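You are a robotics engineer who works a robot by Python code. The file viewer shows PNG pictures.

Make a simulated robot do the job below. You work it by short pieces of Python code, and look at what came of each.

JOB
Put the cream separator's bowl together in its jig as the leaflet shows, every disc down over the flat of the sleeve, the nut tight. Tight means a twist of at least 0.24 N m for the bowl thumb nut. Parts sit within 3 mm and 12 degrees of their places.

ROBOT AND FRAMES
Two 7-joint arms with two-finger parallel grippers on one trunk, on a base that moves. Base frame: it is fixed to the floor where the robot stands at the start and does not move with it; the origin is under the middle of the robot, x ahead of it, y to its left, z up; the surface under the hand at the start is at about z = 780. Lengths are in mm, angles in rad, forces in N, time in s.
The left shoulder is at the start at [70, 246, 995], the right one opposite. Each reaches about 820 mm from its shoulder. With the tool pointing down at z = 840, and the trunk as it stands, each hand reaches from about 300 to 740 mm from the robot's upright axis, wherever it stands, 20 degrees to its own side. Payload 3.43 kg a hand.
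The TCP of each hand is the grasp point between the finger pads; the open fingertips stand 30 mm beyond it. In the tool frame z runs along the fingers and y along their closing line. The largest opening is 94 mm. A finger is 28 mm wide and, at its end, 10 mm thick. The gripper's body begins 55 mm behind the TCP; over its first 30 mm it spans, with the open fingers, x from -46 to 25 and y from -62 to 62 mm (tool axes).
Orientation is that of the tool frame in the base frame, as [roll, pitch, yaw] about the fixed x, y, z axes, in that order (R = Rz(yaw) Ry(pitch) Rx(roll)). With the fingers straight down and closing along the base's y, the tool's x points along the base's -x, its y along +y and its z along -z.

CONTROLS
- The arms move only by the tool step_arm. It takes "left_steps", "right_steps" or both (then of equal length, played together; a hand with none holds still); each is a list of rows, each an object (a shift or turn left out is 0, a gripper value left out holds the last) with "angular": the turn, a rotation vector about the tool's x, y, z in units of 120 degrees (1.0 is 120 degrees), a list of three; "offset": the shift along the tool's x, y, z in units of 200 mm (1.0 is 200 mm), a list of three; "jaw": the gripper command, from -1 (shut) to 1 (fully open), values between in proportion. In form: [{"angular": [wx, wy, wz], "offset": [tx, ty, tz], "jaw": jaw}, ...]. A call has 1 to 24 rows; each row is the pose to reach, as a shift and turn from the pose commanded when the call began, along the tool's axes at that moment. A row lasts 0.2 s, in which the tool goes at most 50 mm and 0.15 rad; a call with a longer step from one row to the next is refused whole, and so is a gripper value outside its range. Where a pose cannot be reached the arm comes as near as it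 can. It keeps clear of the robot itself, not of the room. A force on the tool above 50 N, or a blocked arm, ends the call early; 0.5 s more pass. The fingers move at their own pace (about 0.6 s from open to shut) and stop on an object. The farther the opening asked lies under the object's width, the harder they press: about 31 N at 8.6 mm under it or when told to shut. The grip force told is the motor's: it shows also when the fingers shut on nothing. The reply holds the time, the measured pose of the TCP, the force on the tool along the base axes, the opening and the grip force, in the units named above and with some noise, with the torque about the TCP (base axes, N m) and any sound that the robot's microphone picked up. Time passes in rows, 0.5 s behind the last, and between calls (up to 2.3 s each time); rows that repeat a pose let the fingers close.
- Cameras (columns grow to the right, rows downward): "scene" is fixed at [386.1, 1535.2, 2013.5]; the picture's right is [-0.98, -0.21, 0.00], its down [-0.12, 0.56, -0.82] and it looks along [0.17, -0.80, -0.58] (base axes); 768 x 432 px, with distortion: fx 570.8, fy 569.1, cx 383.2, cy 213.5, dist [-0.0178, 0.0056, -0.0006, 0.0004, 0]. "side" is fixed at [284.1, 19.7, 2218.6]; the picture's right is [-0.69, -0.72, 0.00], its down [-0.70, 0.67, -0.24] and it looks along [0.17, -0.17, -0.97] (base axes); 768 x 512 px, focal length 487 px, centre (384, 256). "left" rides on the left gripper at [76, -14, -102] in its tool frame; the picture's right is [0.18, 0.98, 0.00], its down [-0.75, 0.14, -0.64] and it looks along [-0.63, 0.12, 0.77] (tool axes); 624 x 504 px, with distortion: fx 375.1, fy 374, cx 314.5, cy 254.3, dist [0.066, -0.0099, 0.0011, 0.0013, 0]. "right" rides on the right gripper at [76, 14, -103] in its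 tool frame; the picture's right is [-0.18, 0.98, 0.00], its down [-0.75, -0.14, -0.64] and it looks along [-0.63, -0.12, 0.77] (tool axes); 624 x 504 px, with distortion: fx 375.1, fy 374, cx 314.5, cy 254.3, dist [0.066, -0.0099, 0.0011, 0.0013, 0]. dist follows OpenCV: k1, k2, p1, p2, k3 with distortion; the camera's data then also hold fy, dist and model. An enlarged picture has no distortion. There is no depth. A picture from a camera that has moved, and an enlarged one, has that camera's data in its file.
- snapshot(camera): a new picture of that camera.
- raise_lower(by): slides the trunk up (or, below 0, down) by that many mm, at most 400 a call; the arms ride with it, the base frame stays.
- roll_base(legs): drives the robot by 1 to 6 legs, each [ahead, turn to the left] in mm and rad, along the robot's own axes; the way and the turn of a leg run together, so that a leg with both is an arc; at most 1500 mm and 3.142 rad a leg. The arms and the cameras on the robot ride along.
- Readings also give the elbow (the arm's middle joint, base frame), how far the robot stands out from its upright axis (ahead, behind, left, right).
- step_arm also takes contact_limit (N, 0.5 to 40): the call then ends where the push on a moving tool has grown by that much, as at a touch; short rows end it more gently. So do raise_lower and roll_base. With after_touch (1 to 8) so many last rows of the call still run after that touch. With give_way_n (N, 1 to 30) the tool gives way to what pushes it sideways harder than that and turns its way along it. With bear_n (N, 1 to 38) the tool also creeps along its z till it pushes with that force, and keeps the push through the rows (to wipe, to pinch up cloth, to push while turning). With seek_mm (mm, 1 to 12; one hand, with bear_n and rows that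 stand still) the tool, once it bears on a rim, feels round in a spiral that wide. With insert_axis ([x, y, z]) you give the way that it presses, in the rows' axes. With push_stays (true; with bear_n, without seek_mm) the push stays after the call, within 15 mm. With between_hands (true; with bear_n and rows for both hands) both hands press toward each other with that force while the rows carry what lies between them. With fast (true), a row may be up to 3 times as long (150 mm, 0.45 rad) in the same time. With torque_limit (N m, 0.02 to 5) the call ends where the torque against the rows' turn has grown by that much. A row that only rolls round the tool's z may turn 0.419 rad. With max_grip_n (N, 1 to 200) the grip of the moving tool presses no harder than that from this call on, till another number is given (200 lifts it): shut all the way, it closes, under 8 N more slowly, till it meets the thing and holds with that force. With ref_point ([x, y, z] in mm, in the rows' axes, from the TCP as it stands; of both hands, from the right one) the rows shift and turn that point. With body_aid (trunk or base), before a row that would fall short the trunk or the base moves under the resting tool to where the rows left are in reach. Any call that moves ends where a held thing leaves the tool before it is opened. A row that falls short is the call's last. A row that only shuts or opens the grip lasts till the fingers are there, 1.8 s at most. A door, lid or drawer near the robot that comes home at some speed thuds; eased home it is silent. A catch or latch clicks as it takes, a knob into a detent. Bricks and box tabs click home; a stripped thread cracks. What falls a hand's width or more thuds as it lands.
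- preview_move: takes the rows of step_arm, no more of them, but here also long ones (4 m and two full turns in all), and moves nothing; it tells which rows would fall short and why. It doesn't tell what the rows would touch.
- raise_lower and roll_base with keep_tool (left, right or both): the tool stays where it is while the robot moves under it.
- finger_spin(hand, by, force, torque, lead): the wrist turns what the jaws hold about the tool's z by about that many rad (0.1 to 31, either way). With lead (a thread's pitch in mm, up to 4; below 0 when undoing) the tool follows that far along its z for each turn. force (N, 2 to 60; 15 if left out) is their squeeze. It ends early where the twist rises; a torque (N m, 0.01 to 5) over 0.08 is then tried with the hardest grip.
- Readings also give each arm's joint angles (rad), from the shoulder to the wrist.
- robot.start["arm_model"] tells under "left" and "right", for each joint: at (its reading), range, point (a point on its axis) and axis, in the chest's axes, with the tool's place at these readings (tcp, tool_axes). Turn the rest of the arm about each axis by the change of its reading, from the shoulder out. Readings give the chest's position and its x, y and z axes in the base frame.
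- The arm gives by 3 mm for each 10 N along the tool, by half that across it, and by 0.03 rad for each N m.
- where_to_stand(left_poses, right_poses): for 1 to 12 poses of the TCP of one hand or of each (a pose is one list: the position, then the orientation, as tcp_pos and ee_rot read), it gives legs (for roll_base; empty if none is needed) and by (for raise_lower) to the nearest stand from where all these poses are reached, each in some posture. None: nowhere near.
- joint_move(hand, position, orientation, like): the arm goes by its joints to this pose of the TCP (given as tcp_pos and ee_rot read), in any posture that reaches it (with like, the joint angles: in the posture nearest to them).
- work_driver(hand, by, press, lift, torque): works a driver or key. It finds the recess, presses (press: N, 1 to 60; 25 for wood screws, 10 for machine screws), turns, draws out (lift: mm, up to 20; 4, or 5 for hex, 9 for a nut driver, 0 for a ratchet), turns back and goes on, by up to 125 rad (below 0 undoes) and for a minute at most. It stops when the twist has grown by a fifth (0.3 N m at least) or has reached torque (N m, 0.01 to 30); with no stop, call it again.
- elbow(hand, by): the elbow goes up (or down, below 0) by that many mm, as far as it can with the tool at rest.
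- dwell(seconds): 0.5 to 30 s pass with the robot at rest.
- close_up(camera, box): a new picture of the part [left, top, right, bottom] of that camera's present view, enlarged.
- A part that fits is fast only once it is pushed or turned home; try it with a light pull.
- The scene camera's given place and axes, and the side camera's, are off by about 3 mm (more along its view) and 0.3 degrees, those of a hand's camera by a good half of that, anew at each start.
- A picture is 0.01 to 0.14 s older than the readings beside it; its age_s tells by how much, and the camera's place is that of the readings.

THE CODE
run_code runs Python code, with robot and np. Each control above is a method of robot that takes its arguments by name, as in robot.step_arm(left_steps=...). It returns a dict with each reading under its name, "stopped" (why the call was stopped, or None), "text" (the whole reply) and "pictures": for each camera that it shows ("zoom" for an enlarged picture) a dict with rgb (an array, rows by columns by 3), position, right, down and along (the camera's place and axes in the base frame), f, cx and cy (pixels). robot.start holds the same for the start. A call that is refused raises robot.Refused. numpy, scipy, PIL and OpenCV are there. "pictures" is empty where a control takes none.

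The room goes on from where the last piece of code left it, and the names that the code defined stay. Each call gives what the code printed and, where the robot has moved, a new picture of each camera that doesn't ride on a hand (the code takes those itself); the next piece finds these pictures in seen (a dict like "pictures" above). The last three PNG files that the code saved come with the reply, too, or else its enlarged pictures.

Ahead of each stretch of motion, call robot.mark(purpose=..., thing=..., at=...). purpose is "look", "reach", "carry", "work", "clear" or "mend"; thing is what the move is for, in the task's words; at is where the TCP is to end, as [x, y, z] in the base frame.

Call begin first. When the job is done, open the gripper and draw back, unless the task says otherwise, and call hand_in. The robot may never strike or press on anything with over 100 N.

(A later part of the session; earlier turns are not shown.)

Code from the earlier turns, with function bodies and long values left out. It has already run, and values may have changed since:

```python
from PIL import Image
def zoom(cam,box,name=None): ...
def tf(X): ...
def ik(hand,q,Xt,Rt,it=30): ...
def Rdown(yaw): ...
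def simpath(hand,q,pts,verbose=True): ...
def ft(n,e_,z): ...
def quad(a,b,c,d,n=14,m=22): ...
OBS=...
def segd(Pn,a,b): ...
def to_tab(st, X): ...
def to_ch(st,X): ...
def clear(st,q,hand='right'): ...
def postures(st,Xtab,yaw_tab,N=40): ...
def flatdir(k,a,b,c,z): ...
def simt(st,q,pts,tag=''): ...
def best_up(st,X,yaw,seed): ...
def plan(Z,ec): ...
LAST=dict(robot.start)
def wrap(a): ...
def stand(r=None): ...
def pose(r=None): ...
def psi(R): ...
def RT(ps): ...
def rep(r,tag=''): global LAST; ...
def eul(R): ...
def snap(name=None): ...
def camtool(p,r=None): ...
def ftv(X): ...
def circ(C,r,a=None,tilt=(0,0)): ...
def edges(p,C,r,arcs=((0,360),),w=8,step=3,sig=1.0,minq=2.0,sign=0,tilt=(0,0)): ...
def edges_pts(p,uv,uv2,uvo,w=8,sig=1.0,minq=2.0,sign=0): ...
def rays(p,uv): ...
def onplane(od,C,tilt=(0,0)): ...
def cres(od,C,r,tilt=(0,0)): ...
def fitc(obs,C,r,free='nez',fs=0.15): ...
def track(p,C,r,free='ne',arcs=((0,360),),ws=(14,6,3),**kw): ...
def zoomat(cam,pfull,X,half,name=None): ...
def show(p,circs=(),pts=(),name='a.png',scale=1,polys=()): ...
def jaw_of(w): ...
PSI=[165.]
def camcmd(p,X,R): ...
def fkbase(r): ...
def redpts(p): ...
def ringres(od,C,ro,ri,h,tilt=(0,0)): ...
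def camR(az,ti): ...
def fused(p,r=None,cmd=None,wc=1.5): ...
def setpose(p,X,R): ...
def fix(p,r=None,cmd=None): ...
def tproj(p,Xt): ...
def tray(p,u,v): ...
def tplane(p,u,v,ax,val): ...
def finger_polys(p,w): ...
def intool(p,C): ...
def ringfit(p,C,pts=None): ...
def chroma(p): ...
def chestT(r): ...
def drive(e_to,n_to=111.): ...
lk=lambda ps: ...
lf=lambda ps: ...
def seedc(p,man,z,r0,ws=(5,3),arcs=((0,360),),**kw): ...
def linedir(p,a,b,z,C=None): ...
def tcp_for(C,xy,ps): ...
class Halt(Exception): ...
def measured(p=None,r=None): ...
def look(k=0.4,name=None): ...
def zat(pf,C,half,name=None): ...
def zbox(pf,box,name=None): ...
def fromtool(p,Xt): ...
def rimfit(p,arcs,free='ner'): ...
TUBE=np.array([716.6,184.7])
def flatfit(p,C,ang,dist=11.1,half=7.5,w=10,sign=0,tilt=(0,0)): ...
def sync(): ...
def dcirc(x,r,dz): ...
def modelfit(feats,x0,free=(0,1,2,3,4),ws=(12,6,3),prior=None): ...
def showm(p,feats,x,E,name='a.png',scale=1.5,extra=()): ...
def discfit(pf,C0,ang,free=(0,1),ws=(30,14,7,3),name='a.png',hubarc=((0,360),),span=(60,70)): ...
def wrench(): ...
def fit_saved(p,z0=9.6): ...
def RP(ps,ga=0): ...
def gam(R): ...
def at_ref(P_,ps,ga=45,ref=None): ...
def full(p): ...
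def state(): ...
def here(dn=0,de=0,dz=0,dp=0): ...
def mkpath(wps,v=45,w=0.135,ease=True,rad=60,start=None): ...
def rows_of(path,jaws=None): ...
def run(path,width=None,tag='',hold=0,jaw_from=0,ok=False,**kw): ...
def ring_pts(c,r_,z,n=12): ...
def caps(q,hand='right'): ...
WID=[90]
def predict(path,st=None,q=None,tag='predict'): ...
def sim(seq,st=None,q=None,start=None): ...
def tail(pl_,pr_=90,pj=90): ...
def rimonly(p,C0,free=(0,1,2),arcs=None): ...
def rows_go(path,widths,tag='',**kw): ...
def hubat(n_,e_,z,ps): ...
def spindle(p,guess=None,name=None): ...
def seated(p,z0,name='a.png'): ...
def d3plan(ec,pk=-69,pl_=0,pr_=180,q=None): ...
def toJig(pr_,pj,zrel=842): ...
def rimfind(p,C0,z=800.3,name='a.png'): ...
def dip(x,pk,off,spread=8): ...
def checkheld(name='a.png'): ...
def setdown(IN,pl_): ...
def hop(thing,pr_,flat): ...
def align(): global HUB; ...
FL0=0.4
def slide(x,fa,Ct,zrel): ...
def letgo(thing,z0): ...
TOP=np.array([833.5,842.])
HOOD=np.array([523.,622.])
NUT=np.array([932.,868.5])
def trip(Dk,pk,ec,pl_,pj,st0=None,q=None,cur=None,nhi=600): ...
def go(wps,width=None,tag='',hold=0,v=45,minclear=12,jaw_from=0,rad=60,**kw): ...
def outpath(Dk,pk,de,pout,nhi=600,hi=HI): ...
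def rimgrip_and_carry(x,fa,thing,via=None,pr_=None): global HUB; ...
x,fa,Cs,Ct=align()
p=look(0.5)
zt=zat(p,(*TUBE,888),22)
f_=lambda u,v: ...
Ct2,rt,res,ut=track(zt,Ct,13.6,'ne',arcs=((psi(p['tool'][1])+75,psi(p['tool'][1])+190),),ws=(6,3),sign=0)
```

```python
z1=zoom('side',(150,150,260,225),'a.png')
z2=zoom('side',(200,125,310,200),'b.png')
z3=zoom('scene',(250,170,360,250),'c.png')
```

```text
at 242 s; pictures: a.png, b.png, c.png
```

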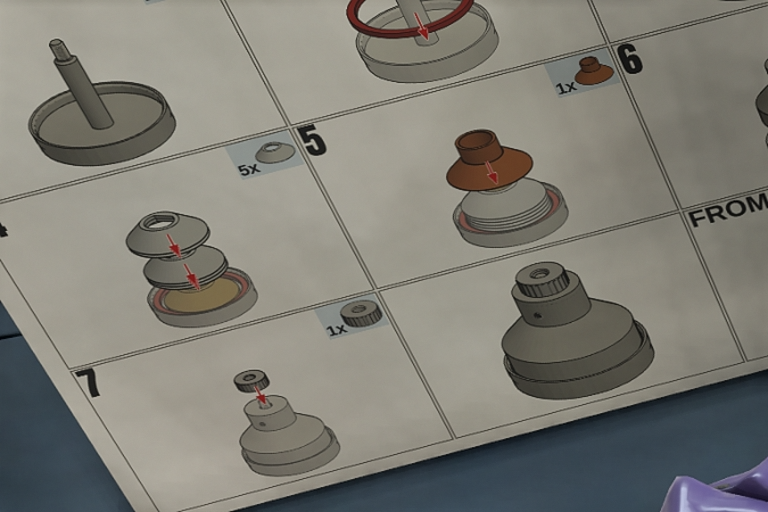

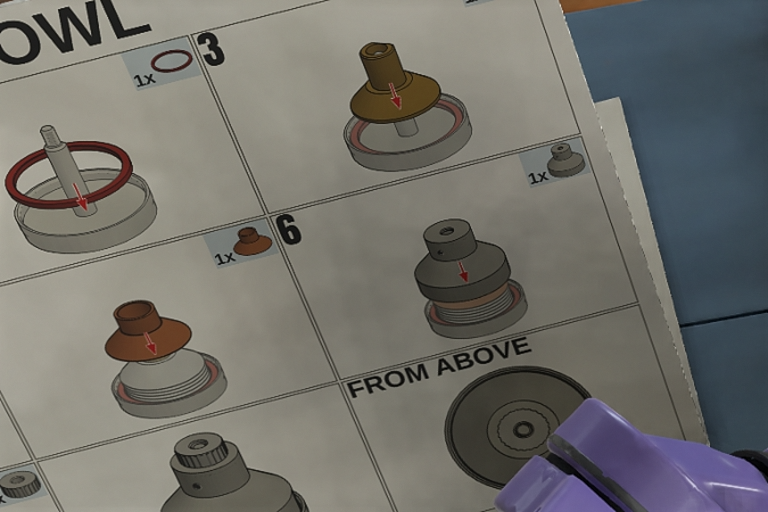

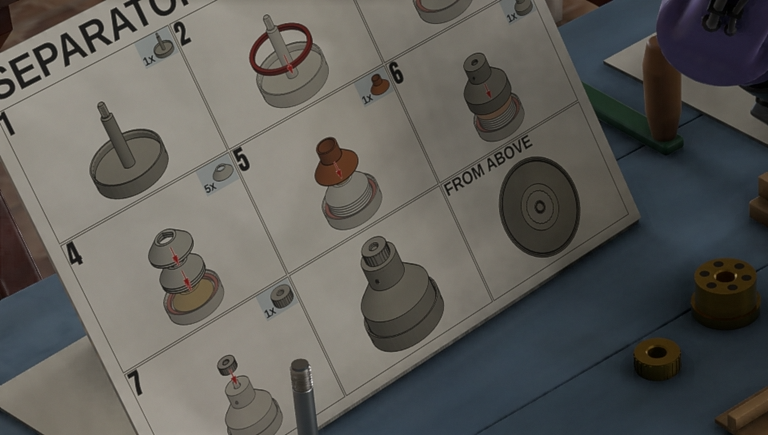

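```python
def tile(ps,name,cols=2,w=600):
    ims=[np.array(Image.fromarray(p['rgb'].astype(np.uint8)).resize((w,int(w*p['rgb'].shape[0]/p['rgb'].shape[1])))) for p in ps]
    H=max(i.shape[0] for i in ims);ims=[np.pad(i,((0,H-i.shape[0]),(0,0),(0,0))) for i in ims]
    while len(ims)%cols: ims.append(np.zeros_like(ims[0]))
    Image.fromarray(np.vstack([np.hstack(ims[i:i+cols]) for i in range(0,len(ims),cols)])).save(name)
tile([zoom('side',b) for b in [(150,152,177,177),(244,127,271,152),(165,177,192,202),(219,185,246,210)]],'a.png')
tile([zoom('side',(196,287,234,323)),zoom('scene',(326,262,364,298))],'b.png')
```

```text
at 242 s; pictures: a.png, b.png
```

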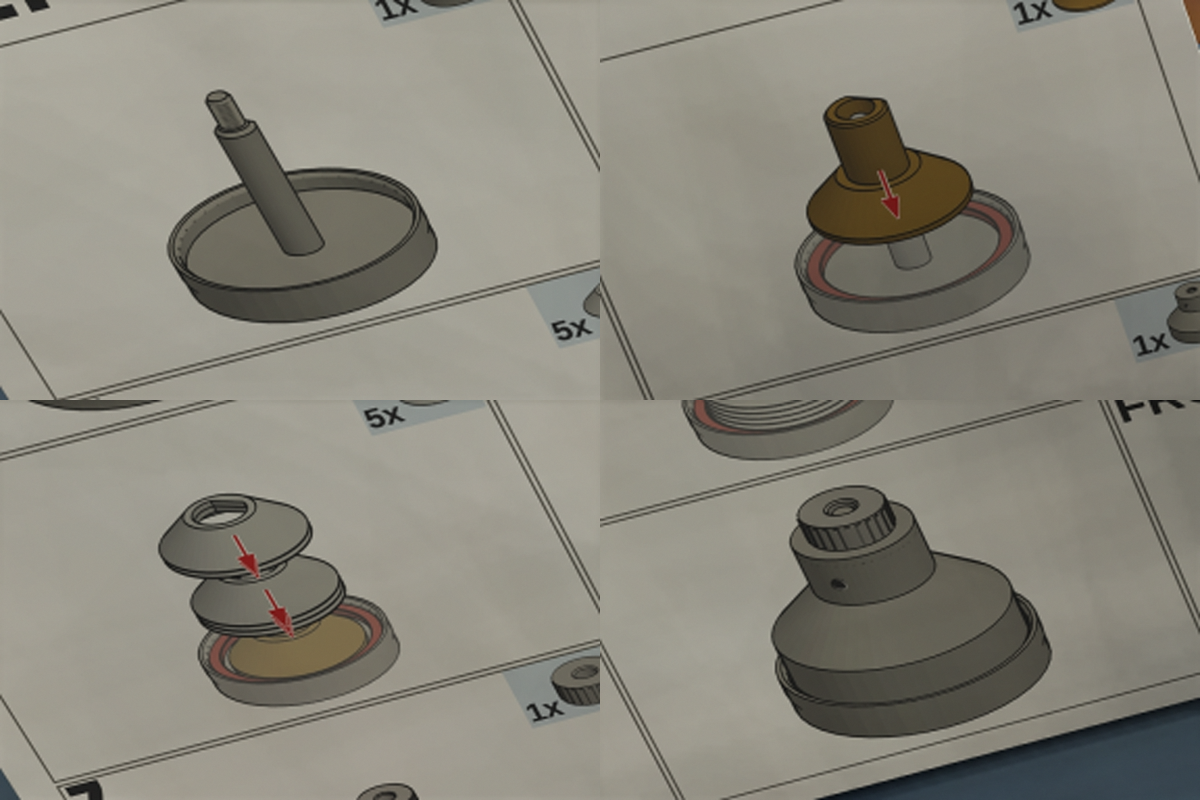

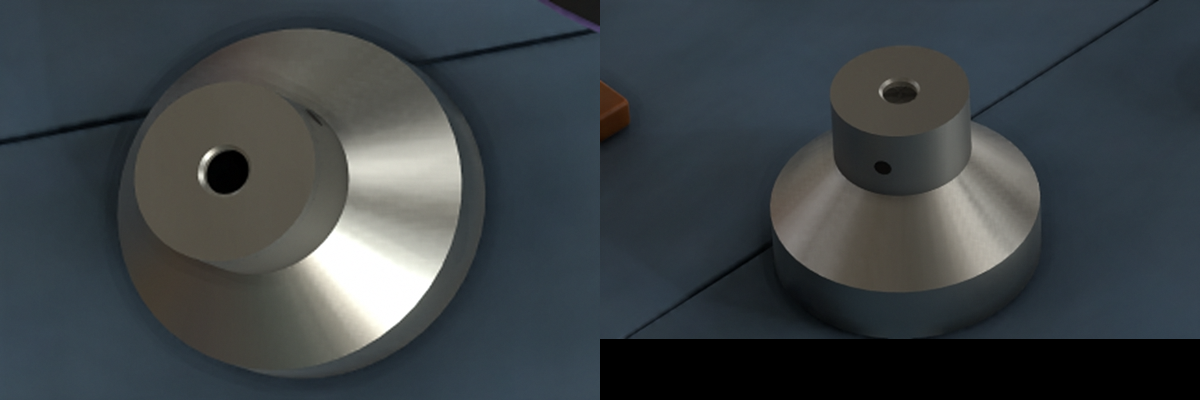

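```python
NK=np.array([-3.0,0,19.0]);print(TOP,HOOD,NUT,OBS if not callable(OBS) else '')
TP=np.array(TOP[:2],float)
ps0=PSI[0];st0=stand()
for pk_,ec in [(68,620),(68,680),(68,740),(85,680)]:
    de=st0[1]-ec;print('---',pk_,ec);WID[0]=92
    s_,q_,c_=sim([('out',[at_ref((*TUBE,965),ps0),at_ref((715,TP[1]+de,1010),pk_)])]);WID[0]=70
    sim([('drive',ec),('hover',[at_ref((*TP,950),pk_,ref=NK),at_ref((*TP,853),pk_,ref=NK)]),('in',[at_ref((*TP,819),pk_,ref=NK)]),
      ('up',[at_ref((*TP,950),pk_,ref=NK),at_ref((717,185-(80-ec),1030),pk_+22,ref=NK)]),('drive',80),
      ('jig',[at_ref((717,185,885),pk_+22,ref=NK)])],s_,q_,c_)
```

```text
,
       [ 760.   , -655.   ,  986.364],
       [ 666.   , -655.   , 1008.182],
       [ 689.5  , -655.   , 1008.182],
       [ 713.   , -655.   , 1008.182],
       [ 736.5  , -655.   , 1008.182],
       [ 760.   , -655.   , 1008.182],
       [ 666.   , -655.   , 1030.   ],
       [ 689.5  , -655.   , 1030.   ],
       [ 713.   , -655.   , 1030.   ],
       [ 736.5  , -655.   , 1030.   ],
       [ 760.   , -655.   , 1030.   ],
       [ 636.   , -685.   ,  790.   ],
       [ 667.   , -685.   ,  790.   ],
       [ 698.   , -685.   ,  790.   ],
       [ 729.   , -685.   ,  790.   ],
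       [ 760.   , -685.   ,  790.   ],
       [ 641.035, -685.   ,  811.818],
       [ 670.776, -685.   ,  811.818],
       [ 700.517, -685.   ,  811.818],
       [ 730.259, -685.   ,  811.818],
       [ 760.   , -685.   ,  811.818],
       [ 646.07 , -685.   ,  833.636],
       [ 674.552, -685.   ,  833.636],
       [ 703.035, -685.   ,  833.636],
       [ 731.517, -685.   ,  833.636],
       [ 760.   , -685.   ,  833.636],
       [ 651.105, -685.   ,  855.455],
       [ 678.329, -685.   ,  855.455],
       [ 705.552, -685.   ,  855.455],
       [ 732.776, -685.   ,  855.455],
       [ 760.   , -685.   ,  855.455],
       [ 656.14 , -685.   ,  877.273],
       [ 682.105, -685.   ,  877.273],
       [ 708.07 , -685.   ,  877.273],
       [ 734.035, -685.   ,  877.273],
       [ 760.   , -685.   ,  877.273],
       [ 661.175, -685.   ,  899.091],
       [ 685.881, -685.   ,  899.091],
       [ 710.587, -685.   ,  899.091],
       [ 735.294, -685.   ,  899.091],
       [ 760.   , -685.   ,  899.091],
       [ 666.   , -685.   ,  920.909],
       [ 689.5  , -685.   ,  920.909],
       [ 713.   , -685.   ,  920.909],
       [ 736.5  , -685.   ,  920.909],
       [ 760.   , -685.   ,  920.909],
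       [ 666.   , -685.   ,  942.727],
       [ 689.5  , -685.   ,  942.727],
       [ 713.   , -685.   ,  942.727],
       [ 736.5  , -685.   ,  942.727],
       [ 760.   , -685.   ,  942.727],
       [ 666.   , -685.   ,  964.545],
       [ 689.5  , -685.   ,  964.545],
       [ 713.   , -685.   ,  964.545],
       [ 736.5  , -685.   ,  964.545],
       [ 760.   , -685.   ,  964.545],
       [ 666.   , -685.   ,  986.364],
       [ 689.5  , -685.   ,  986.364],
       [ 713.   , -685.   ,  986.364],
       [ 736.5  , -685.   ,  986.364],
       [ 760.   , -685.   ,  986.364],
       [ 666.   , -685.   , 1008.182],
       [ 689.5  , -685.   , 1008.182],
       [ 713.   , -685.   , 1008.182],
       [ 736.5  , -685.   , 1008.182],
       [ 760.   , -685.   , 1008.182],
       [ 666.   , -685.   , 1030.   ],
       [ 689.5  , -685.   , 1030.   ],
       [ 713.   , -685.   , 1030.   ],
       [ 736.5  , -685.   , 1030.   ],
       [ 760.   , -685.   , 1030.   ]]), 'spindle': array([[717., 185., 880.],
       [717., 185., 893.],
       [717., 185., 906.]]), 'hood': array([[546.   , 622.   , 851.   ],
       [542.919, 633.5  , 851.   ],
       [534.5  , 641.919, 851.   ],
       [523.   , 645.   , 851.   ],
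       [511.5  , 641.919, 851.   ],
       [503.081, 633.5  , 851.   ],
       [500.   , 622.   , 851.   ],
       [503.081, 610.5  , 851.   ],
       [511.5  , 602.081, 851.   ],
       [523.   , 599.   , 851.   ],
       [534.5  , 602.081, 851.   ],
       [542.919, 610.5  , 851.   ],
       [569.   , 622.   , 800.   ],
       [562.837, 645.   , 800.   ],
       [546.   , 661.837, 800.   ],
       [523.   , 668.   , 800.   ],
       [500.   , 661.837, 800.   ],
       [483.163, 645.   , 800.   ],
       [477.   , 622.   , 800.   ],
       [483.163, 599.   , 800.   ],
       [500.   , 582.163, 800.   ],
       [523.   , 576.   , 800.   ],
       [546.   , 582.163, 800.   ],
       [562.837, 599.   , 800.   ]]), 'crank': array([[903.   , 234.   , 866.   ],
       [896.   , 246.124, 866.   ],
       [882.   , 246.124, 866.   ],
       [875.   , 234.   , 866.   ],
       [882.   , 221.876, 866.   ],
       [896.   , 221.876, 866.   ]]), 'rodjig': array([[655., 640., 800.],
       [655., 640., 835.],
       [655., 680., 800.],
       [655., 680., 835.],
       [655., 720., 800.],
       [655., 720., 835.],
       [705., 640., 800.],
       [705., 640., 835.],
       [705., 680., 800.],
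       [705., 680., 835.],
       [705., 720., 800.],
       [705., 720., 835.]]), 'roller': array([[ 475., -350.,  830.],
       [ 475., -325.,  830.],
       [ 475., -300.,  830.],
       [ 475., -275.,  830.],
       [ 475., -250.,  830.],
       [ 475., -225.,  830.],
       [ 475., -200.,  830.],
       [ 495., -350.,  858.],
       [ 495., -325.,  858.],
       [ 495., -300.,  858.],
       [ 495., -275.,  858.],
       [ 495., -250.,  858.],
       [ 495., -225.,  858.],
       [ 495., -200.,  858.],
       [ 515., -350.,  830.],
       [ 515., -325.,  830.],
       [ 515., -300.,  830.],
       [ 515., -275.,  830.],
       [ 515., -250.,  830.],
       [ 515., -225.,  830.],
       [ 515., -200.,  830.],
       [ 600., -350.,  858.],
       [ 600., -325.,  858.],
       [ 600., -300.,  858.],
       [ 600., -275.,  858.],
       [ 600., -250.,  858.],
       [ 600., -225.,  858.],
       [ 600., -200.,  858.],
       [ 620., -350.,  840.],
       [ 620., -325.,  840.],
       [ 620., -300.,  840.],
       [ 620., -275.,  840.],
       [ 620., -250.,  840.],
       [ 620., -225.,  840.],
       [ 620., -200.,  840.],
       [ 495., -405.,  836.],
       [ 495., -385.,  836.],
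       [ 495., -365.,  836.]])}
--- 68 620
   out q [ 2.22  0.32 -1.09  1.47  0.73 -1.89 -0.25] err 0.0 (36, 'fing2', 'spindle') rows 7 maxstep 0.26 min|j6| 0.95 elb z 150
   hover q [ 1.39  0.94 -0.54  0.36  0.98 -2.2   0.03] err 0.1 (69, 'fing', 'sep') rows 7 maxstep 0.24 min|j6| 1.9 elb z -54
   in q [ 1.23  0.96 -0.4   0.26  0.97 -2.19  0.05] err 6.0 (79, 'fing', 'sep') rows 1 maxstep 0.16 min|j6| 2.19 elb z -78
   up q [ 2.47  0.2  -1.19  1.94  0.14 -1.26 -0.75] err 0.7 (61, 'fing', 'sep') rows 9 maxstep 0.4 min|j6| 1.26 elb z 212
   jig q [ 2.19  0.44 -0.95  1.86  0.11 -0.97 -0.66] err 0.0 (25, 'fing', 'spindle') rows 5 maxstep 0.09 min|j6| 0.97 elb z 132
--- 68 680
   out q [ 2.27  0.31 -1.18  1.63  0.62 -1.71 -0.43] err 0.0 (35, 'fing2', 'spindle') rows 7 maxstep 0.21 min|j6| 0.95 elb z 163
   hover q [ 1.68  0.9  -0.74  0.79  0.7  -1.83 -0.26] err 0.1 (69, 'fing', 'sep') rows 7 maxstep 0.2 min|j6| 1.72 elb z -3
   in q [ 1.51  0.94 -0.6   0.67  0.73 -1.84 -0.23] err 0.0 (84, 'fing', 'sep') rows 1 maxstep 0.17 min|j6| 1.84 elb z -34
   up q [ 2.36  0.16 -1.24  1.94  0.28 -1.24 -0.86] err 0.0 (67, 'fing', 'sep') rows 8 maxstep 0.27 min|j6| 1.24 elb z 194
   jig q [ 2.09  0.38 -0.98  1.86  0.27 -0.96 -0.79] err 0.0 (25, 'fing', 'spindle') rows 5 maxstep 0.09 min|j6| 0.96 elb z 115
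--- 68 740
   out q [ 2.3   0.33 -1.28  1.75  0.52 -1.56 -0.58] err 0.0 (35, 'fing2', 'spindle') rows 7 maxstep 0.17 min|j6| 0.95 elb z 171
   hover q [ 1.82  0.94 -0.84  0.98  0.54 -1.63 -0.41] err 0.1 (69, 'fing', 'sep') rows 7 maxstep 0.19 min|j6| 1.56 elb z 20
   in q [ 1.68  0.98 -0.69  0.89  0.54 -1.62 -0.38] err 0.1 (84, 'fing', 'sep') rows 1 maxstep 0.15 min|j6| 1.62 elb z -7
   up q [ 2.36  0.16 -1.24  1.94  0.28 -1.24 -0.87] err 0.1 (70, 'fing', 'sep') rows 8 maxstep 0.23 min|j6| 1.24 elb z 193
   jig q [ 2.09  0.38 -0.98  1.86  0.28 -0.96 -0.79] err 0.0 (25, 'fing', 'spindle') rows 5 maxstep 0.09 min|j6| 0.96 elb z 115
--- 85 680
   out q [ 2.29  0.18 -1.15  1.78  0.43 -1.45 -0.68] err 0.0 (35, 'body', 'pump') rows 6 maxstep 0.16 min|j6| 0.95 elb z 175
   hover q [ 1.8   0.74 -0.84  1.08  0.47 -1.46 -0.59] err 0.0 (81, 'fing', 'sep') rows 7 maxstep 0.17 min|j6| 1.45 elb z 26
   in q [ 1.68  0.77 -0.74  0.99  0.47 -1.45 -0.56] err 0.0 (95, 'fing', 'sep') rows 1 maxstep 0.12 min|j6| 1.45 elb z 0
   up q [ 2.4   0.04 -1.22  2.1   0.12 -0.95 -1.1 ] err 0.1 (79, 'fing', 'sep') rows 8 maxstep 0.24 min|j6| 0.95 elb z 205
   jig q [ 2.09  0.27 -0.97  2.02  0.13 -0.66 -0.99] err 0.0 (5, 'wrist', 'pump') rows 5 maxstep 0.09 min|j6| 0.66 elb z 120
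at 242 s; pictures: none, as the robot has not moved
```

```python
print({k:v for k,v in LAST.items() if 'stand' in k or 'out' in k},tf(np.array(LAST['left_tcp_pos'])))
pk=68.;ec=700;de=stand()[1]-ec;ps0=PSI[0]
robot.mark(purpose='reach',thing='top disc',at=ft(*at_ref((*TP,819),pk,ref=NK)[:3]).round().tolist())
WID[0]=92
go([at_ref((*TUBE,965),ps0),at_ref((720,TP[1]+de+15,1015),pk)],width=72,jaw_from=4,tag='out')
drive(ec)
WID[0]=72
go([at_ref((*TP,940),pk,ref=NK),at_ref((*TP,850),pk,ref=NK)],tag='hover',rad=80)
p=look(0.4,'b.png');pz=zat(p,(*TP,810),45,'a.png')
```

```text
{"right joints allow a turn about the tool's z of": [4.189, -3.142], 'stands out': [612.0, 272.0, 309.0, 669.0]} [-119.424  636.146 1243.2  ]
   predict q [ 2.27  0.32 -1.2   1.62  0.62 -1.72 -0.44] err 0.0 (35, 'fing2', 'spindle') rows 7 maxstep 0.21 min|j6| 0.95 elb z 164
out t 243.9 stop: None | tcp [ 723.8  247.5 1039.9] psi 68.1 zaxis [-0.268 -0.651] | F [ 0.6 -0.1  0. ] T [ 0.02 -0.02  0.  ] w 72.1 g 0.1
    q [ 2.28  0.32 -1.2   1.62  0.61 -1.71 -0.44] elb [ 477.  360. 1327.] stand [ 109.3   82.1   89.9 1162.5] (54, 'fing2', 'pump')
     {"right joints allow a turn about the tool's z of": [3.665, -3.142]}
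drive t 247.5 stop: None | tcp [ 724.7  866.3 1040.6] psi 68.3 zaxis [-0.267 -0.651] | F [-0.3  0.1 -0.2] T [0.   0.01 0.01] w 72.1 g 0.1
    q [ 2.28  0.33 -1.2   1.62  0.61 -1.71 -0.44] elb [ 475.  977. 1326.] stand [ 110.6  698.4   90.  1162.1] (155, 'fing', 'sep')
   predict q [ 1.71  0.91 -0.75  0.85  0.65 -1.76 -0.31] err 0.1 (70, 'fing', 'sep') rows 7 maxstep 0.17 min|j6| 1.71 elb z 1
hover t 249.4 stop: None | tcp [837.1 854.5 866.5] psi 68.2 zaxis [-0.267 -0.652] | F [-0.4 -0.4 -0.2] T [-0.02  0.03  0.01] w 72.1 g 0.1
    q [ 1.74  0.92 -0.74  0.85  0.62 -1.76 -0.3 ] elb [ 599.  931. 1166.] stand [ 110.5  699.7   90.  1161.8] (78, 'fing', 'sep')
     {"right joints allow a turn about the tool's z of": [3.491, -3.84]}
   meas-est [-0.08  1.91  1.01] [ 0.006  0.    -0.001]
at 249 s; pictures: scene, side, b.png, a.png
```

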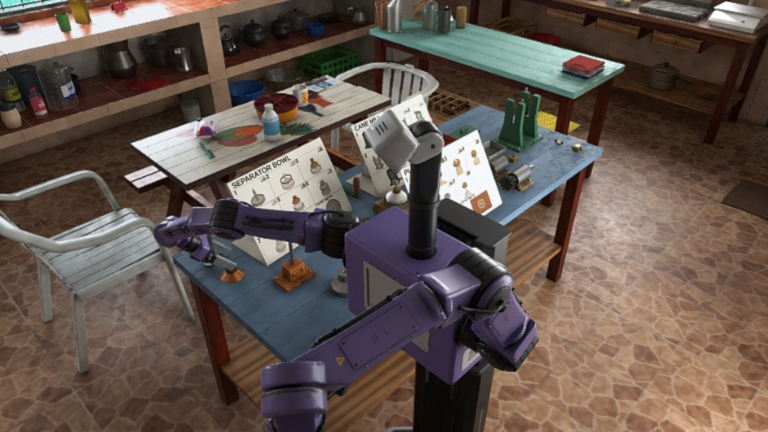

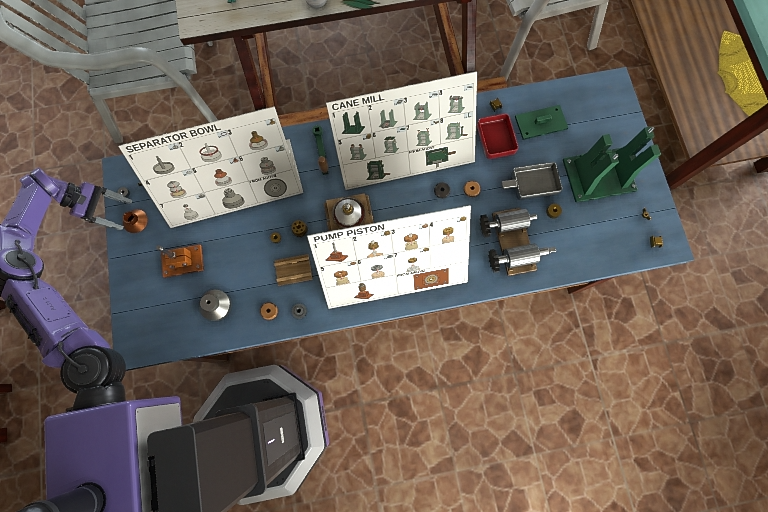

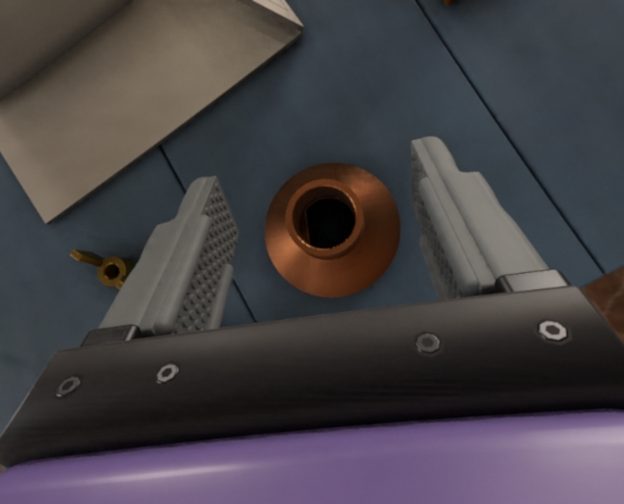

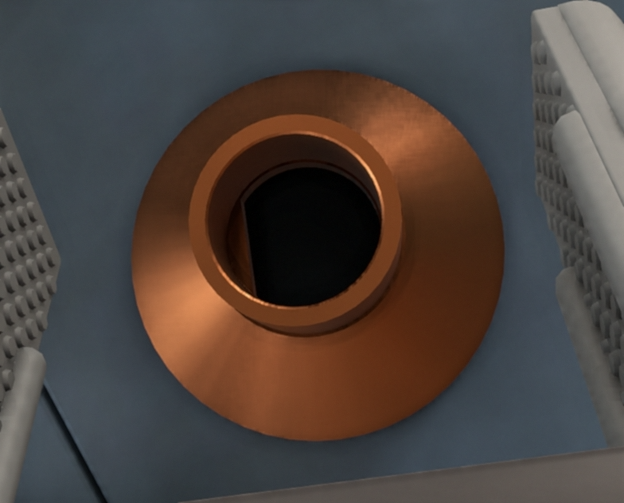

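```python
pc=chroma(pz)
Cr,rr,res,ur=seedc(pz,[(133,255),(320,70),(504,250),(315,440),(190,125),(450,385)],780.3,38.55);print(Cr,rr,res)
Cr2,rr2,res,_=fitc([(pz,ur)],Cr,38.55,'nez');print(Cr2,rr2,res)
ph=zat(p,(*TP,815),24)
Cn,rn,res,un=seedc(pz,[(190,220),(295,114),(402,220),(297,326)],819,18.35,ws=(4,3));print(Cn,rn,res)
Cn,rn,res,un=track(ph,Cn,rn,'ner',ws=(6,3));print(Cn,rn,res)
Cn2,rn2,res,_=fitc([(ph,un)],(Cr2[0],Cr2[1],819),rn,'zr');print(Cn2,rn2,res)
Cn3,rn3,res,_=fitc([(ph,un)],(Cr2[0],Cr2[1],819),18.69,'nez');print(Cn3,rn3,res)
im=show(ph,[(Cn,rn)],[un],'a.png',scale=1.5)
g_=np.clip(ph['rgb'].astype(float)/255,0,1)**0.5*255;Image.fromarray(g_.astype(np.uint8)).resize((936,754)).save('b.png')
```

```text
[832.462 838.476 780.3  ] 38.61731904284773 0.029
[832.462 838.539 780.668] 38.55 0.029
[832.529 838.42  819.   ] 18.141757669760786 0.025
[832.538 838.466 819.   ] 18.132508620535933 0.016
[832.462 838.539 819.365] 18.095581288292156 0.043
[832.544 837.362 813.704] 18.69 0.017
at 249 s; pictures: a.png, b.png
```

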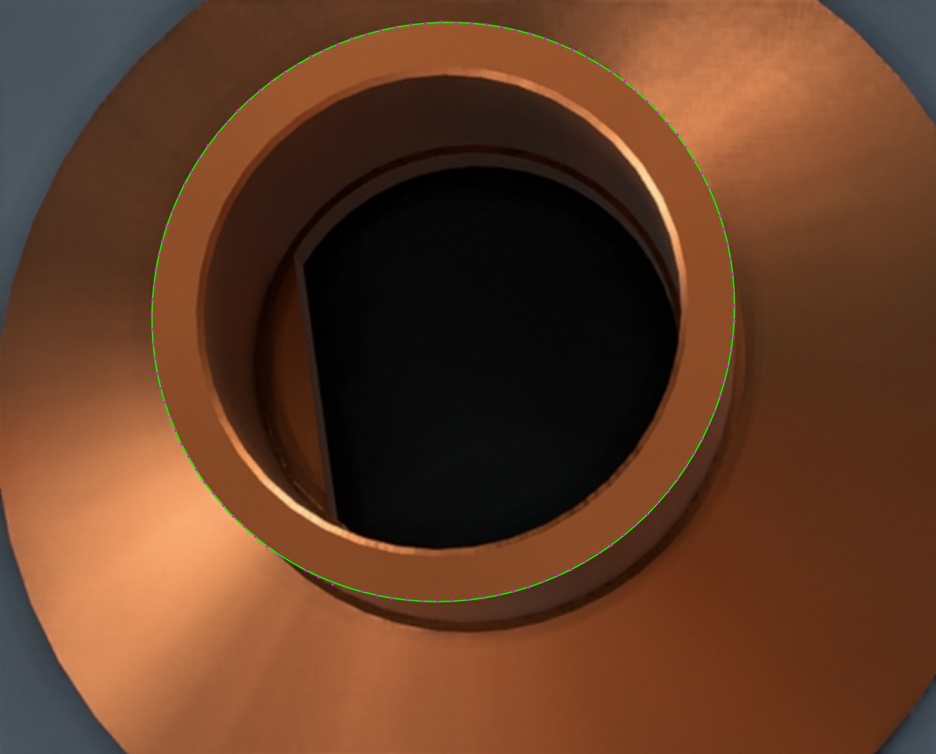

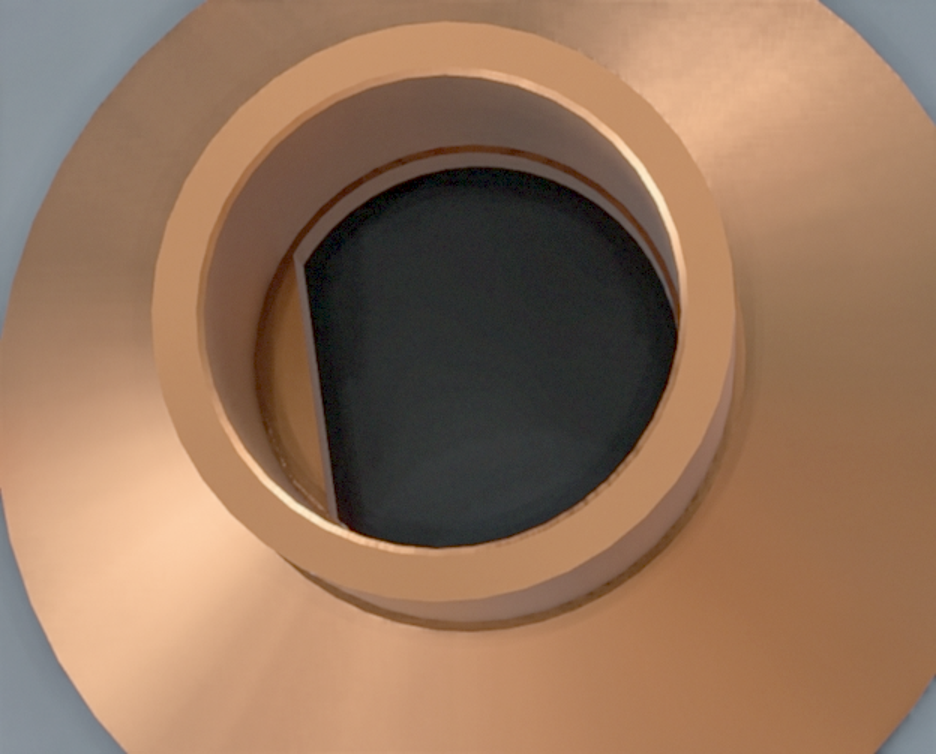

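```python
TC=np.array([Cr2[0],Cr2[1],819.3])
ff=flatfit(ph,np.array([*TC[:2],797.3]),-22,dist=11.0,half=6.5,w=6,sign=1);print(ff[:3],linedir(ph,f_(304,266),f_(337,517),797.3,TC))
faT=ff[0] if ff[2]<0.05 else linedir(ph,f_(304,266),f_(337,517),797.3,TC)[0]
WID[0]=60
go([at_ref((*TC[:2],835),pk,ref=NK),at_ref(TC,pk,ref=NK)],width=48,tag='down',v=14,rad=4)
pj=pk+FL0-faT;print('pj',pj)
robot.mark(purpose='carry',thing='top disc',at=ft(*at_ref((717,185.5,884),pj,ref=NK)[:3]).round().tolist())
r=run([here()]*3,width=26,tag='grip');assert 33<r['right_width']<37.5
run([here(dz=d) for d in (3,9,18,28)],tag='lift')
p=look(0.3,'b.png')
def topfit(p,C0,name='a.png',arcs=None):
    c=psi(p['tool'][1]);pw=zat(p,(C0[0],C0[1],C0[2]-25),46);ph=zat(p,C0,24)
    fe=[(ph,18.1,0,((c+115,c+245),(c-60,c+60)),0),(pw,38.55,-38.7,((c+150,c+210),(c-35,c+35)),0)]
    x,res,E=modelfit(fe[:1],C0,free=(0,1),ws=(24,12,6))
    x,res,E=modelfit(fe[:1],x,free=(0,1,2),ws=(6,3))
    x2,res2,E=modelfit(fe,x,free=(0,1,2,3,4),ws=(8,5,3))
    print('neck',x[:3].round(2),res,intool(p,x[:3]).round(2),'| all',x2.round(3),res2,intool(p,x2[:3]).round(2))
    a_=showm(ph,fe[:1],x2,E[:1],None,1);b_=showm(pw,fe,x2,E,None,1);H=min(len(a_),len(b_))
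    if name: Image.fromarray(np.hstack([a_[:H],b_[:H]])).save(name)
    return x2,ph
xT,ph=topfit(p,fromtool(p,NK))
```

```text
(np.float64(-21.740879629322595), np.float64(10.875358524205302), 0.003) (np.float64(-22.0), np.float64(10.82))
   predict q [ 1.59  0.95 -0.63  0.78  0.62 -1.73 -0.29] err 0.1 (77, 'fing', 'sep') rows 4 maxstep 0.05 min|j6| 1.73 elb z -20
down t 250.6 stop: None | tcp [834.6 849.9 833.6] psi 68.3 zaxis [-0.27  -0.654] | F [ 0.   0.5 -0.1] T [ 0.03 -0.01  0.01] w 47.8 g 0.1
    q [ 1.6   0.96 -0.62  0.78  0.62 -1.74 -0.29] elb [ 606.  922. 1142.] stand [ 110.3  699.7   90.  1161.8] (80, 'fing', 'sep')
     {"right joints allow a turn about the tool's z of": [3.316, -3.142]}
pj 90.1408796293226
grip t 251.6 stop: None | tcp [834.7 850.  833.4] psi 68.2 zaxis [-0.268 -0.652] | F [-0.  -0.5  0.8] T [-0.   -0.01 -0.02] w 35.2 g 27.2
    q [ 1.59  0.96 -0.62  0.78  0.62 -1.74 -0.29] elb [ 602.  923. 1140.] stand [ 110.2  699.6   90.  1161.8] (81, 'fing', 'sep')
     {'left_mean force': [0.12, 0.46, -0.27], 'right_mean force': [0.08, 0.41, 0.1], "right joints allow a turn about the tool's z of": [3.316, -3.142]}
lift t 253.0 stop: None | tcp [837.1 850.  862. ] psi 68.2 zaxis [-0.269 -0.652] | F [-0.2  0.2 -0.7] T [-0.01  0.02 -0.03] w 35.2 g 27.7
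    q [ 1.73  0.91 -0.77  0.88  0.64 -1.73 -0.33] elb [ 598.  930. 1166.] stand [ 110.1  699.4   90.  1160.8] (73, 'fing', 'sep')
     {"right joints allow a turn about the tool's z of": [3.491, -3.84]}
   meas-est [-0.43  0.2   0.18] [ 0.006  0.002 -0.001]
neck [832.52 839.4  848.63] 0.014 [-2.66  0.07 17.52] | all [832.531 839.402 848.623  -0.002  -0.001] 0.015 [-2.67  0.07 17.53]
at 253 s; pictures: scene, side, b.png, a.png
```

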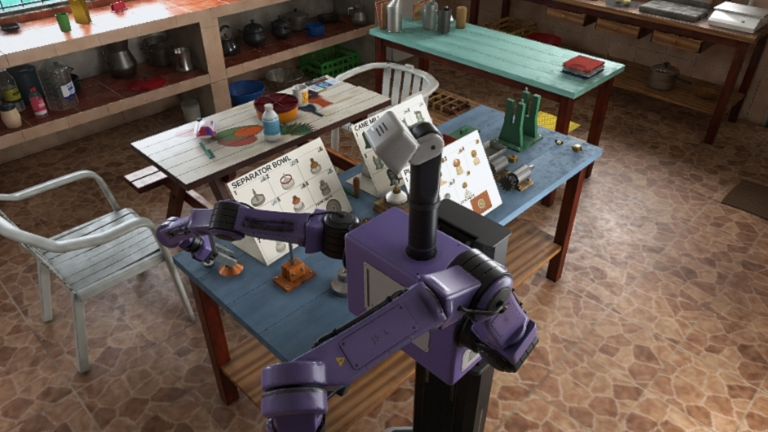

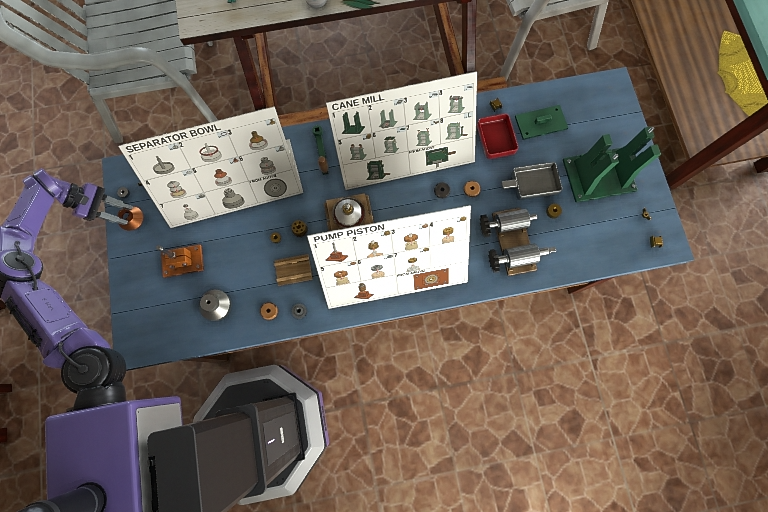

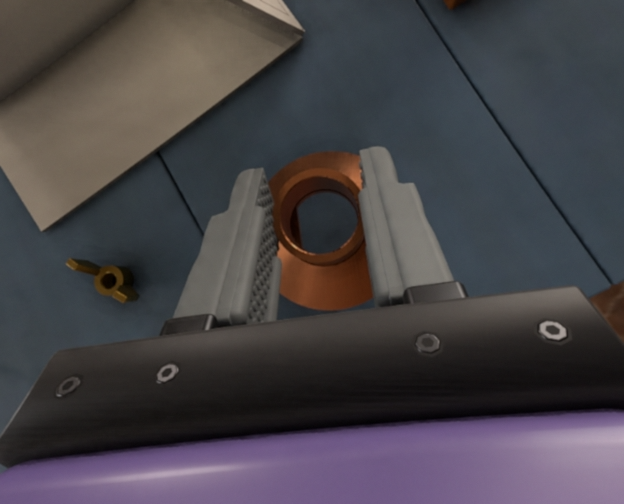

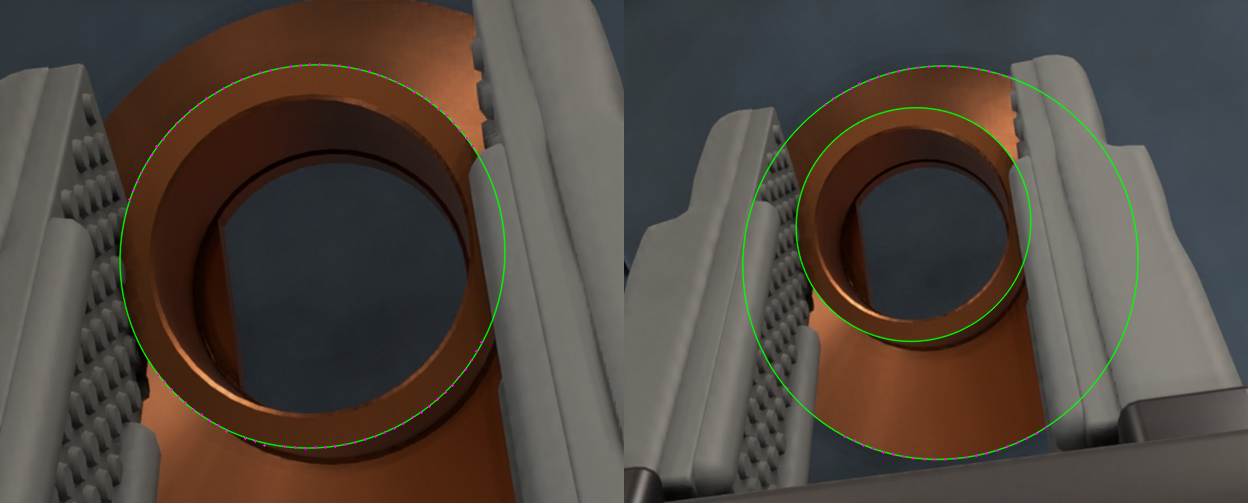

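```python
NKH=intool(p,xT[:3]);SP=np.array([717.3,185.6])
WID[0]=77;e0=stand()[1]
seq=[at_ref((*TC[:2],940),pk,ref=NKH),at_ref((722,SP[1]-(80-e0)+10,1035),pj,ref=NKH)]
sim([('up',seq),('drive',80),('place',[at_ref((*SP,940),pj,ref=NKH)])])
go(seq,tag='up',rad=80)
drive(80)
go([at_ref((*SP,980),pj,ref=NKH),at_ref((*SP,940),pj,ref=NKH)],tag='over spindle',v=35)
p=look(0.5,'b.png');xT,ph=topfit(p,fromtool(p,NKH));Cs=spindle(p,SP,'c.png')
```

```text
up q [ 2.34  0.16 -1.24  1.9   0.31 -1.27 -0.87] err 0.1 (63, 'fing', 'sep') rows 7 maxstep 0.25 min|j6| 1.27 elb z 189
   place q [ 2.19  0.29 -1.09  1.91  0.3  -1.04 -0.85] err 0.0 (36, 'body', 'pump') rows 4 maxstep 0.1 min|j6| 1.04 elb z 145
   predict q [ 2.34  0.16 -1.24  1.9   0.31 -1.27 -0.87] err 0.1 (63, 'fing', 'sep') rows 7 maxstep 0.24 min|j6| 1.27 elb z 189
up t 255.0 stop: None | tcp [ 721.   825.2 1048.7] psi 90.0 zaxis [ 0.001 -0.703] | F [-0.5 -0.8 -0.8] T [-0.01  0.    0.  ] w 35.2 g 27.5
    q [ 2.34  0.16 -1.24  1.91  0.32 -1.26 -0.88] elb [ 431.  977. 1352.] stand [ 112.   700.3   90.  1160.7] (127, 'fing2', 'rod')
     {"right joints allow a turn about the tool's z of": [4.363, -2.793]}
drive t 258.3 stop: None | tcp [ 719.1  199.4 1048.3] psi 90.0 zaxis [-0.001 -0.703] | F [ 0.  -0.2 -0.3] T [ 0.01 -0.   -0.02] w 35.2 g 27.5
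    q [ 2.34  0.16 -1.24  1.91  0.32 -1.27 -0.88] elb [ 430.  355. 1350.] stand [ 109.3   75.7   89.7 1162. ] (50, 'body', 'pump')
   predict q [ 2.18  0.29 -1.08  1.9   0.31 -1.06 -0.84] err 0.0 (34, 'body', 'pump') rows 5 maxstep 0.07 min|j6| 1.06 elb z 143
over spindle t 260.5 stop: None | tcp [717.6 198.  952.2] psi 89.9 zaxis [-0.002 -0.705] | F [-0.3 -0.4 -0.1] T [-0.01  0.01 -0.01] w 35.2 g 27.5
    q [ 2.19  0.29 -1.08  1.9   0.3  -1.05 -0.83] elb [ 467.  376. 1305.] stand [ 108.6   78.4   89.7 1161.4] (41, 'fing2', 'spindle')
     {"right joints allow a turn about the tool's z of": [4.363, -2.967]}
   meas-est [ 0.21  1.8  -1.36] [ 0.003 -0.002 -0.004]
neck [717.38 186.5  939.34] 0.018 [-2.63  0.08 17.52] | all [717.374 186.512 939.353   0.001  -0.002] 0.019 [-2.62  0.08 17.5 ]
spindle [716.12 185.24 906.4 ] 3.94 0.038 33
at 261 s; pictures: scene, side, b.png, a.png, c.png
```

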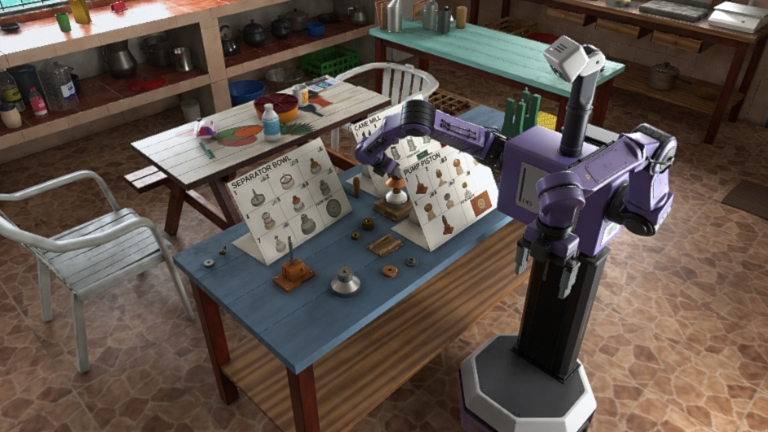

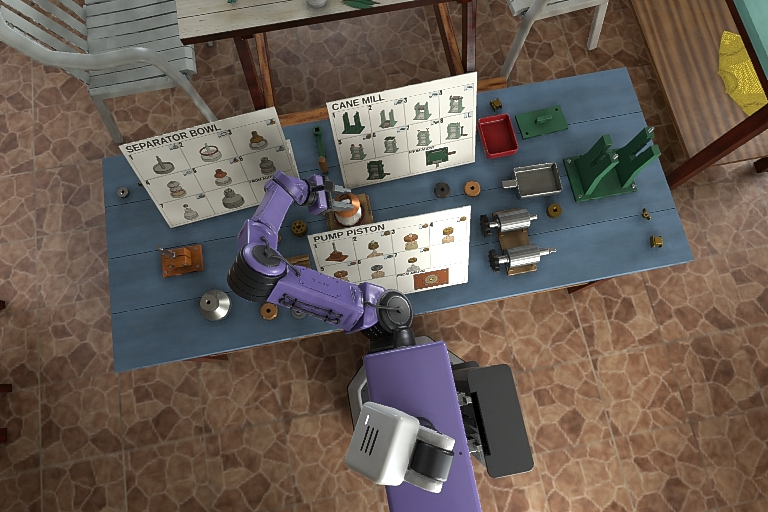

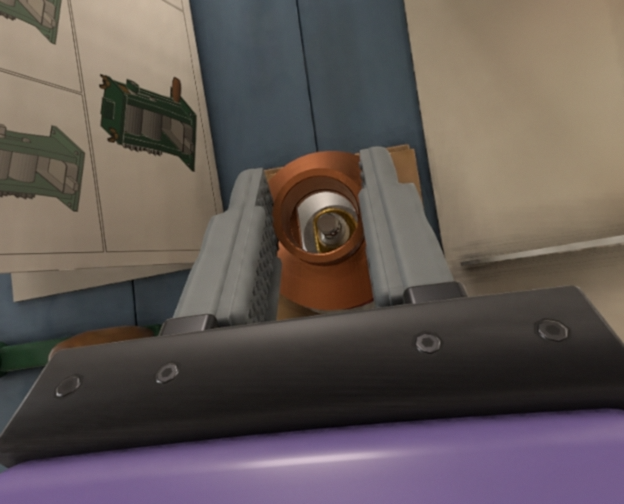

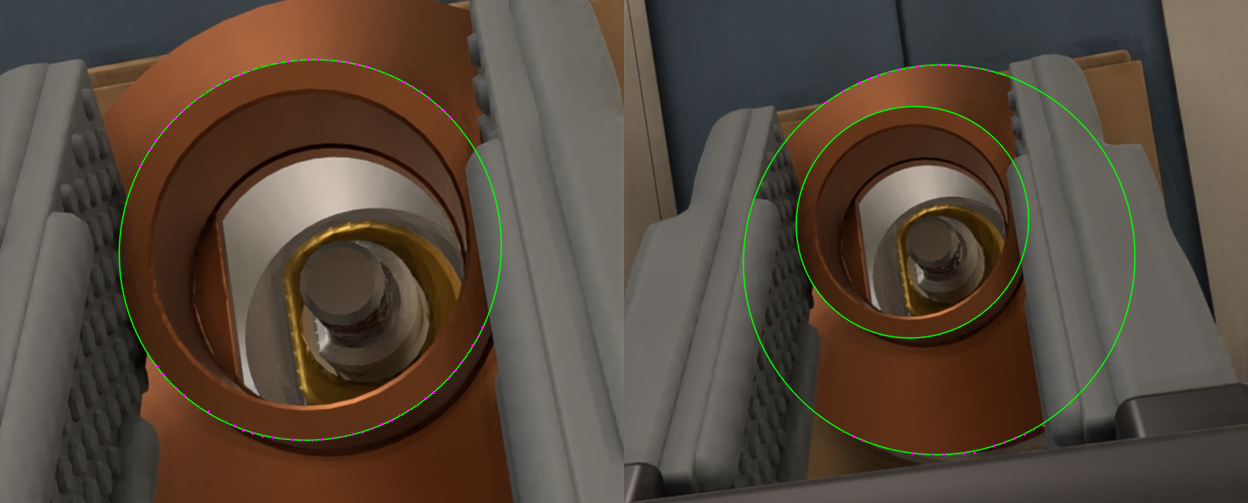

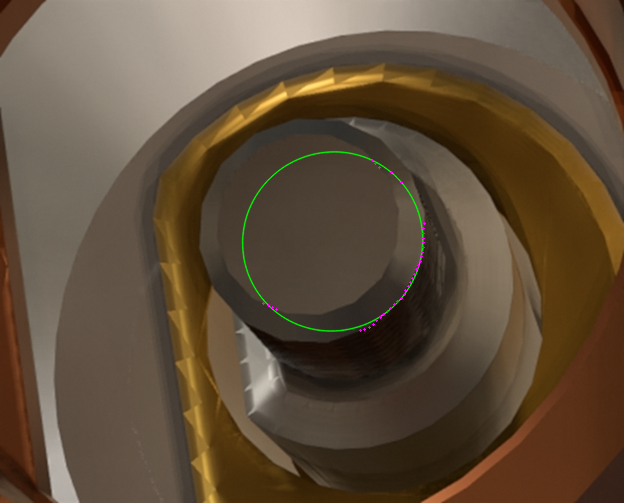

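```python
z_=zat(p,(*SP,906.4),11)
Cs,r_,res,u=seedc(z_,[(218,220),(308,133),(398,222),(305,313)],906.4,3.94,ws=(4,));print('spindle',Cs,r_,res)
zt=zat(p,(*SP,890),18);c=psi(p['tool'][1])
Ct,rt,res,ut=track(zt,(Cs[0]-0.3,Cs[1]+0.6,875.6),13.6,'ne',arcs=((c+125,c+215),),ws=(10,6,3),sign=0);print('tube',Ct,res,len(ut))
ft1=flatfit(zt,np.array([*Ct[:2],875.6]),0.4,dist=10.55,half=6,w=6);print('tube flat',ft1[:3])
ft2=flatfit(zt,np.array([*xT[:2],xT[2]-22]),0.4,dist=10.9,half=6,w=8,sign=-1);print('top flat',ft2[:3])
show(zt,[(Ct,13.6),(Cs,3.94),((*Ct[:2],861.3),18.69),((*xT[:2],xT[2]-22),14.32)],[ut,ft1[3],ft2[3]],'a.png',scale=1.5);
```

```text
spindle [717.083 184.328 906.4  ] 3.9798664259254397 0.018
tube [715.89  185.411 875.6  ] 0.082 22
tube flat (np.float64(1.115514336288882), np.float64(10.35758966480599), 0.023)
top flat (np.float64(0.3007845865078029), np.float64(10.867287847292133), 0.002)
at 261 s; pictures: a.png
```

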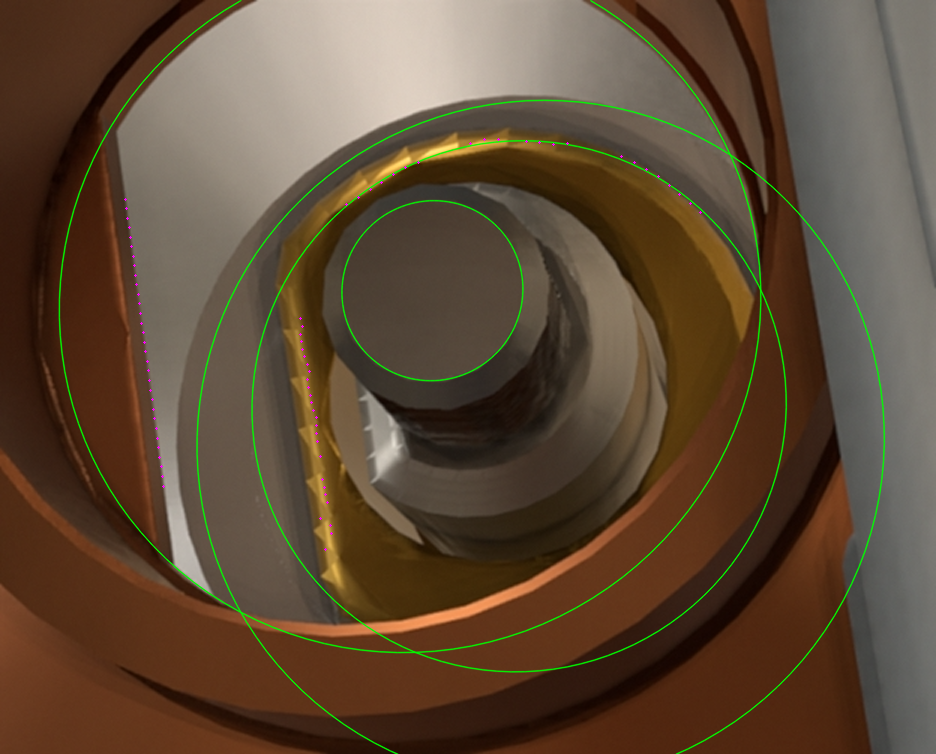

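```python
Ch,_,res,uh=track(zt,(716.8,185.0,861.3),18.69,'ne',arcs=((c+165,c+280),),ws=(10,5,3),sign=0);print('hub',Ch,res,len(uh))
Ct,rt,res,ut=track(zt,(716.75,184.9,875.6),13.6,'ne',arcs=((c+125,c+215),),ws=(4,3),sign=0);print('tube',Ct,res,len(ut))
show(zt,[(Ct,13.6),(Cs,3.94),(Ch,18.69)],[ut,uh],'a.png',scale=1.5,polys=[np.array([ft(*(Ct[:2]+10.55*lk(FL0)+s*lf(FL0)),875.6) for s in(-8,8)])]);
```

```text
hub [716.971 184.99  861.3  ] 0.011 39
tube [716.424 184.888 875.6  ] 0.041 17
at 261 s; pictures: a.png
```

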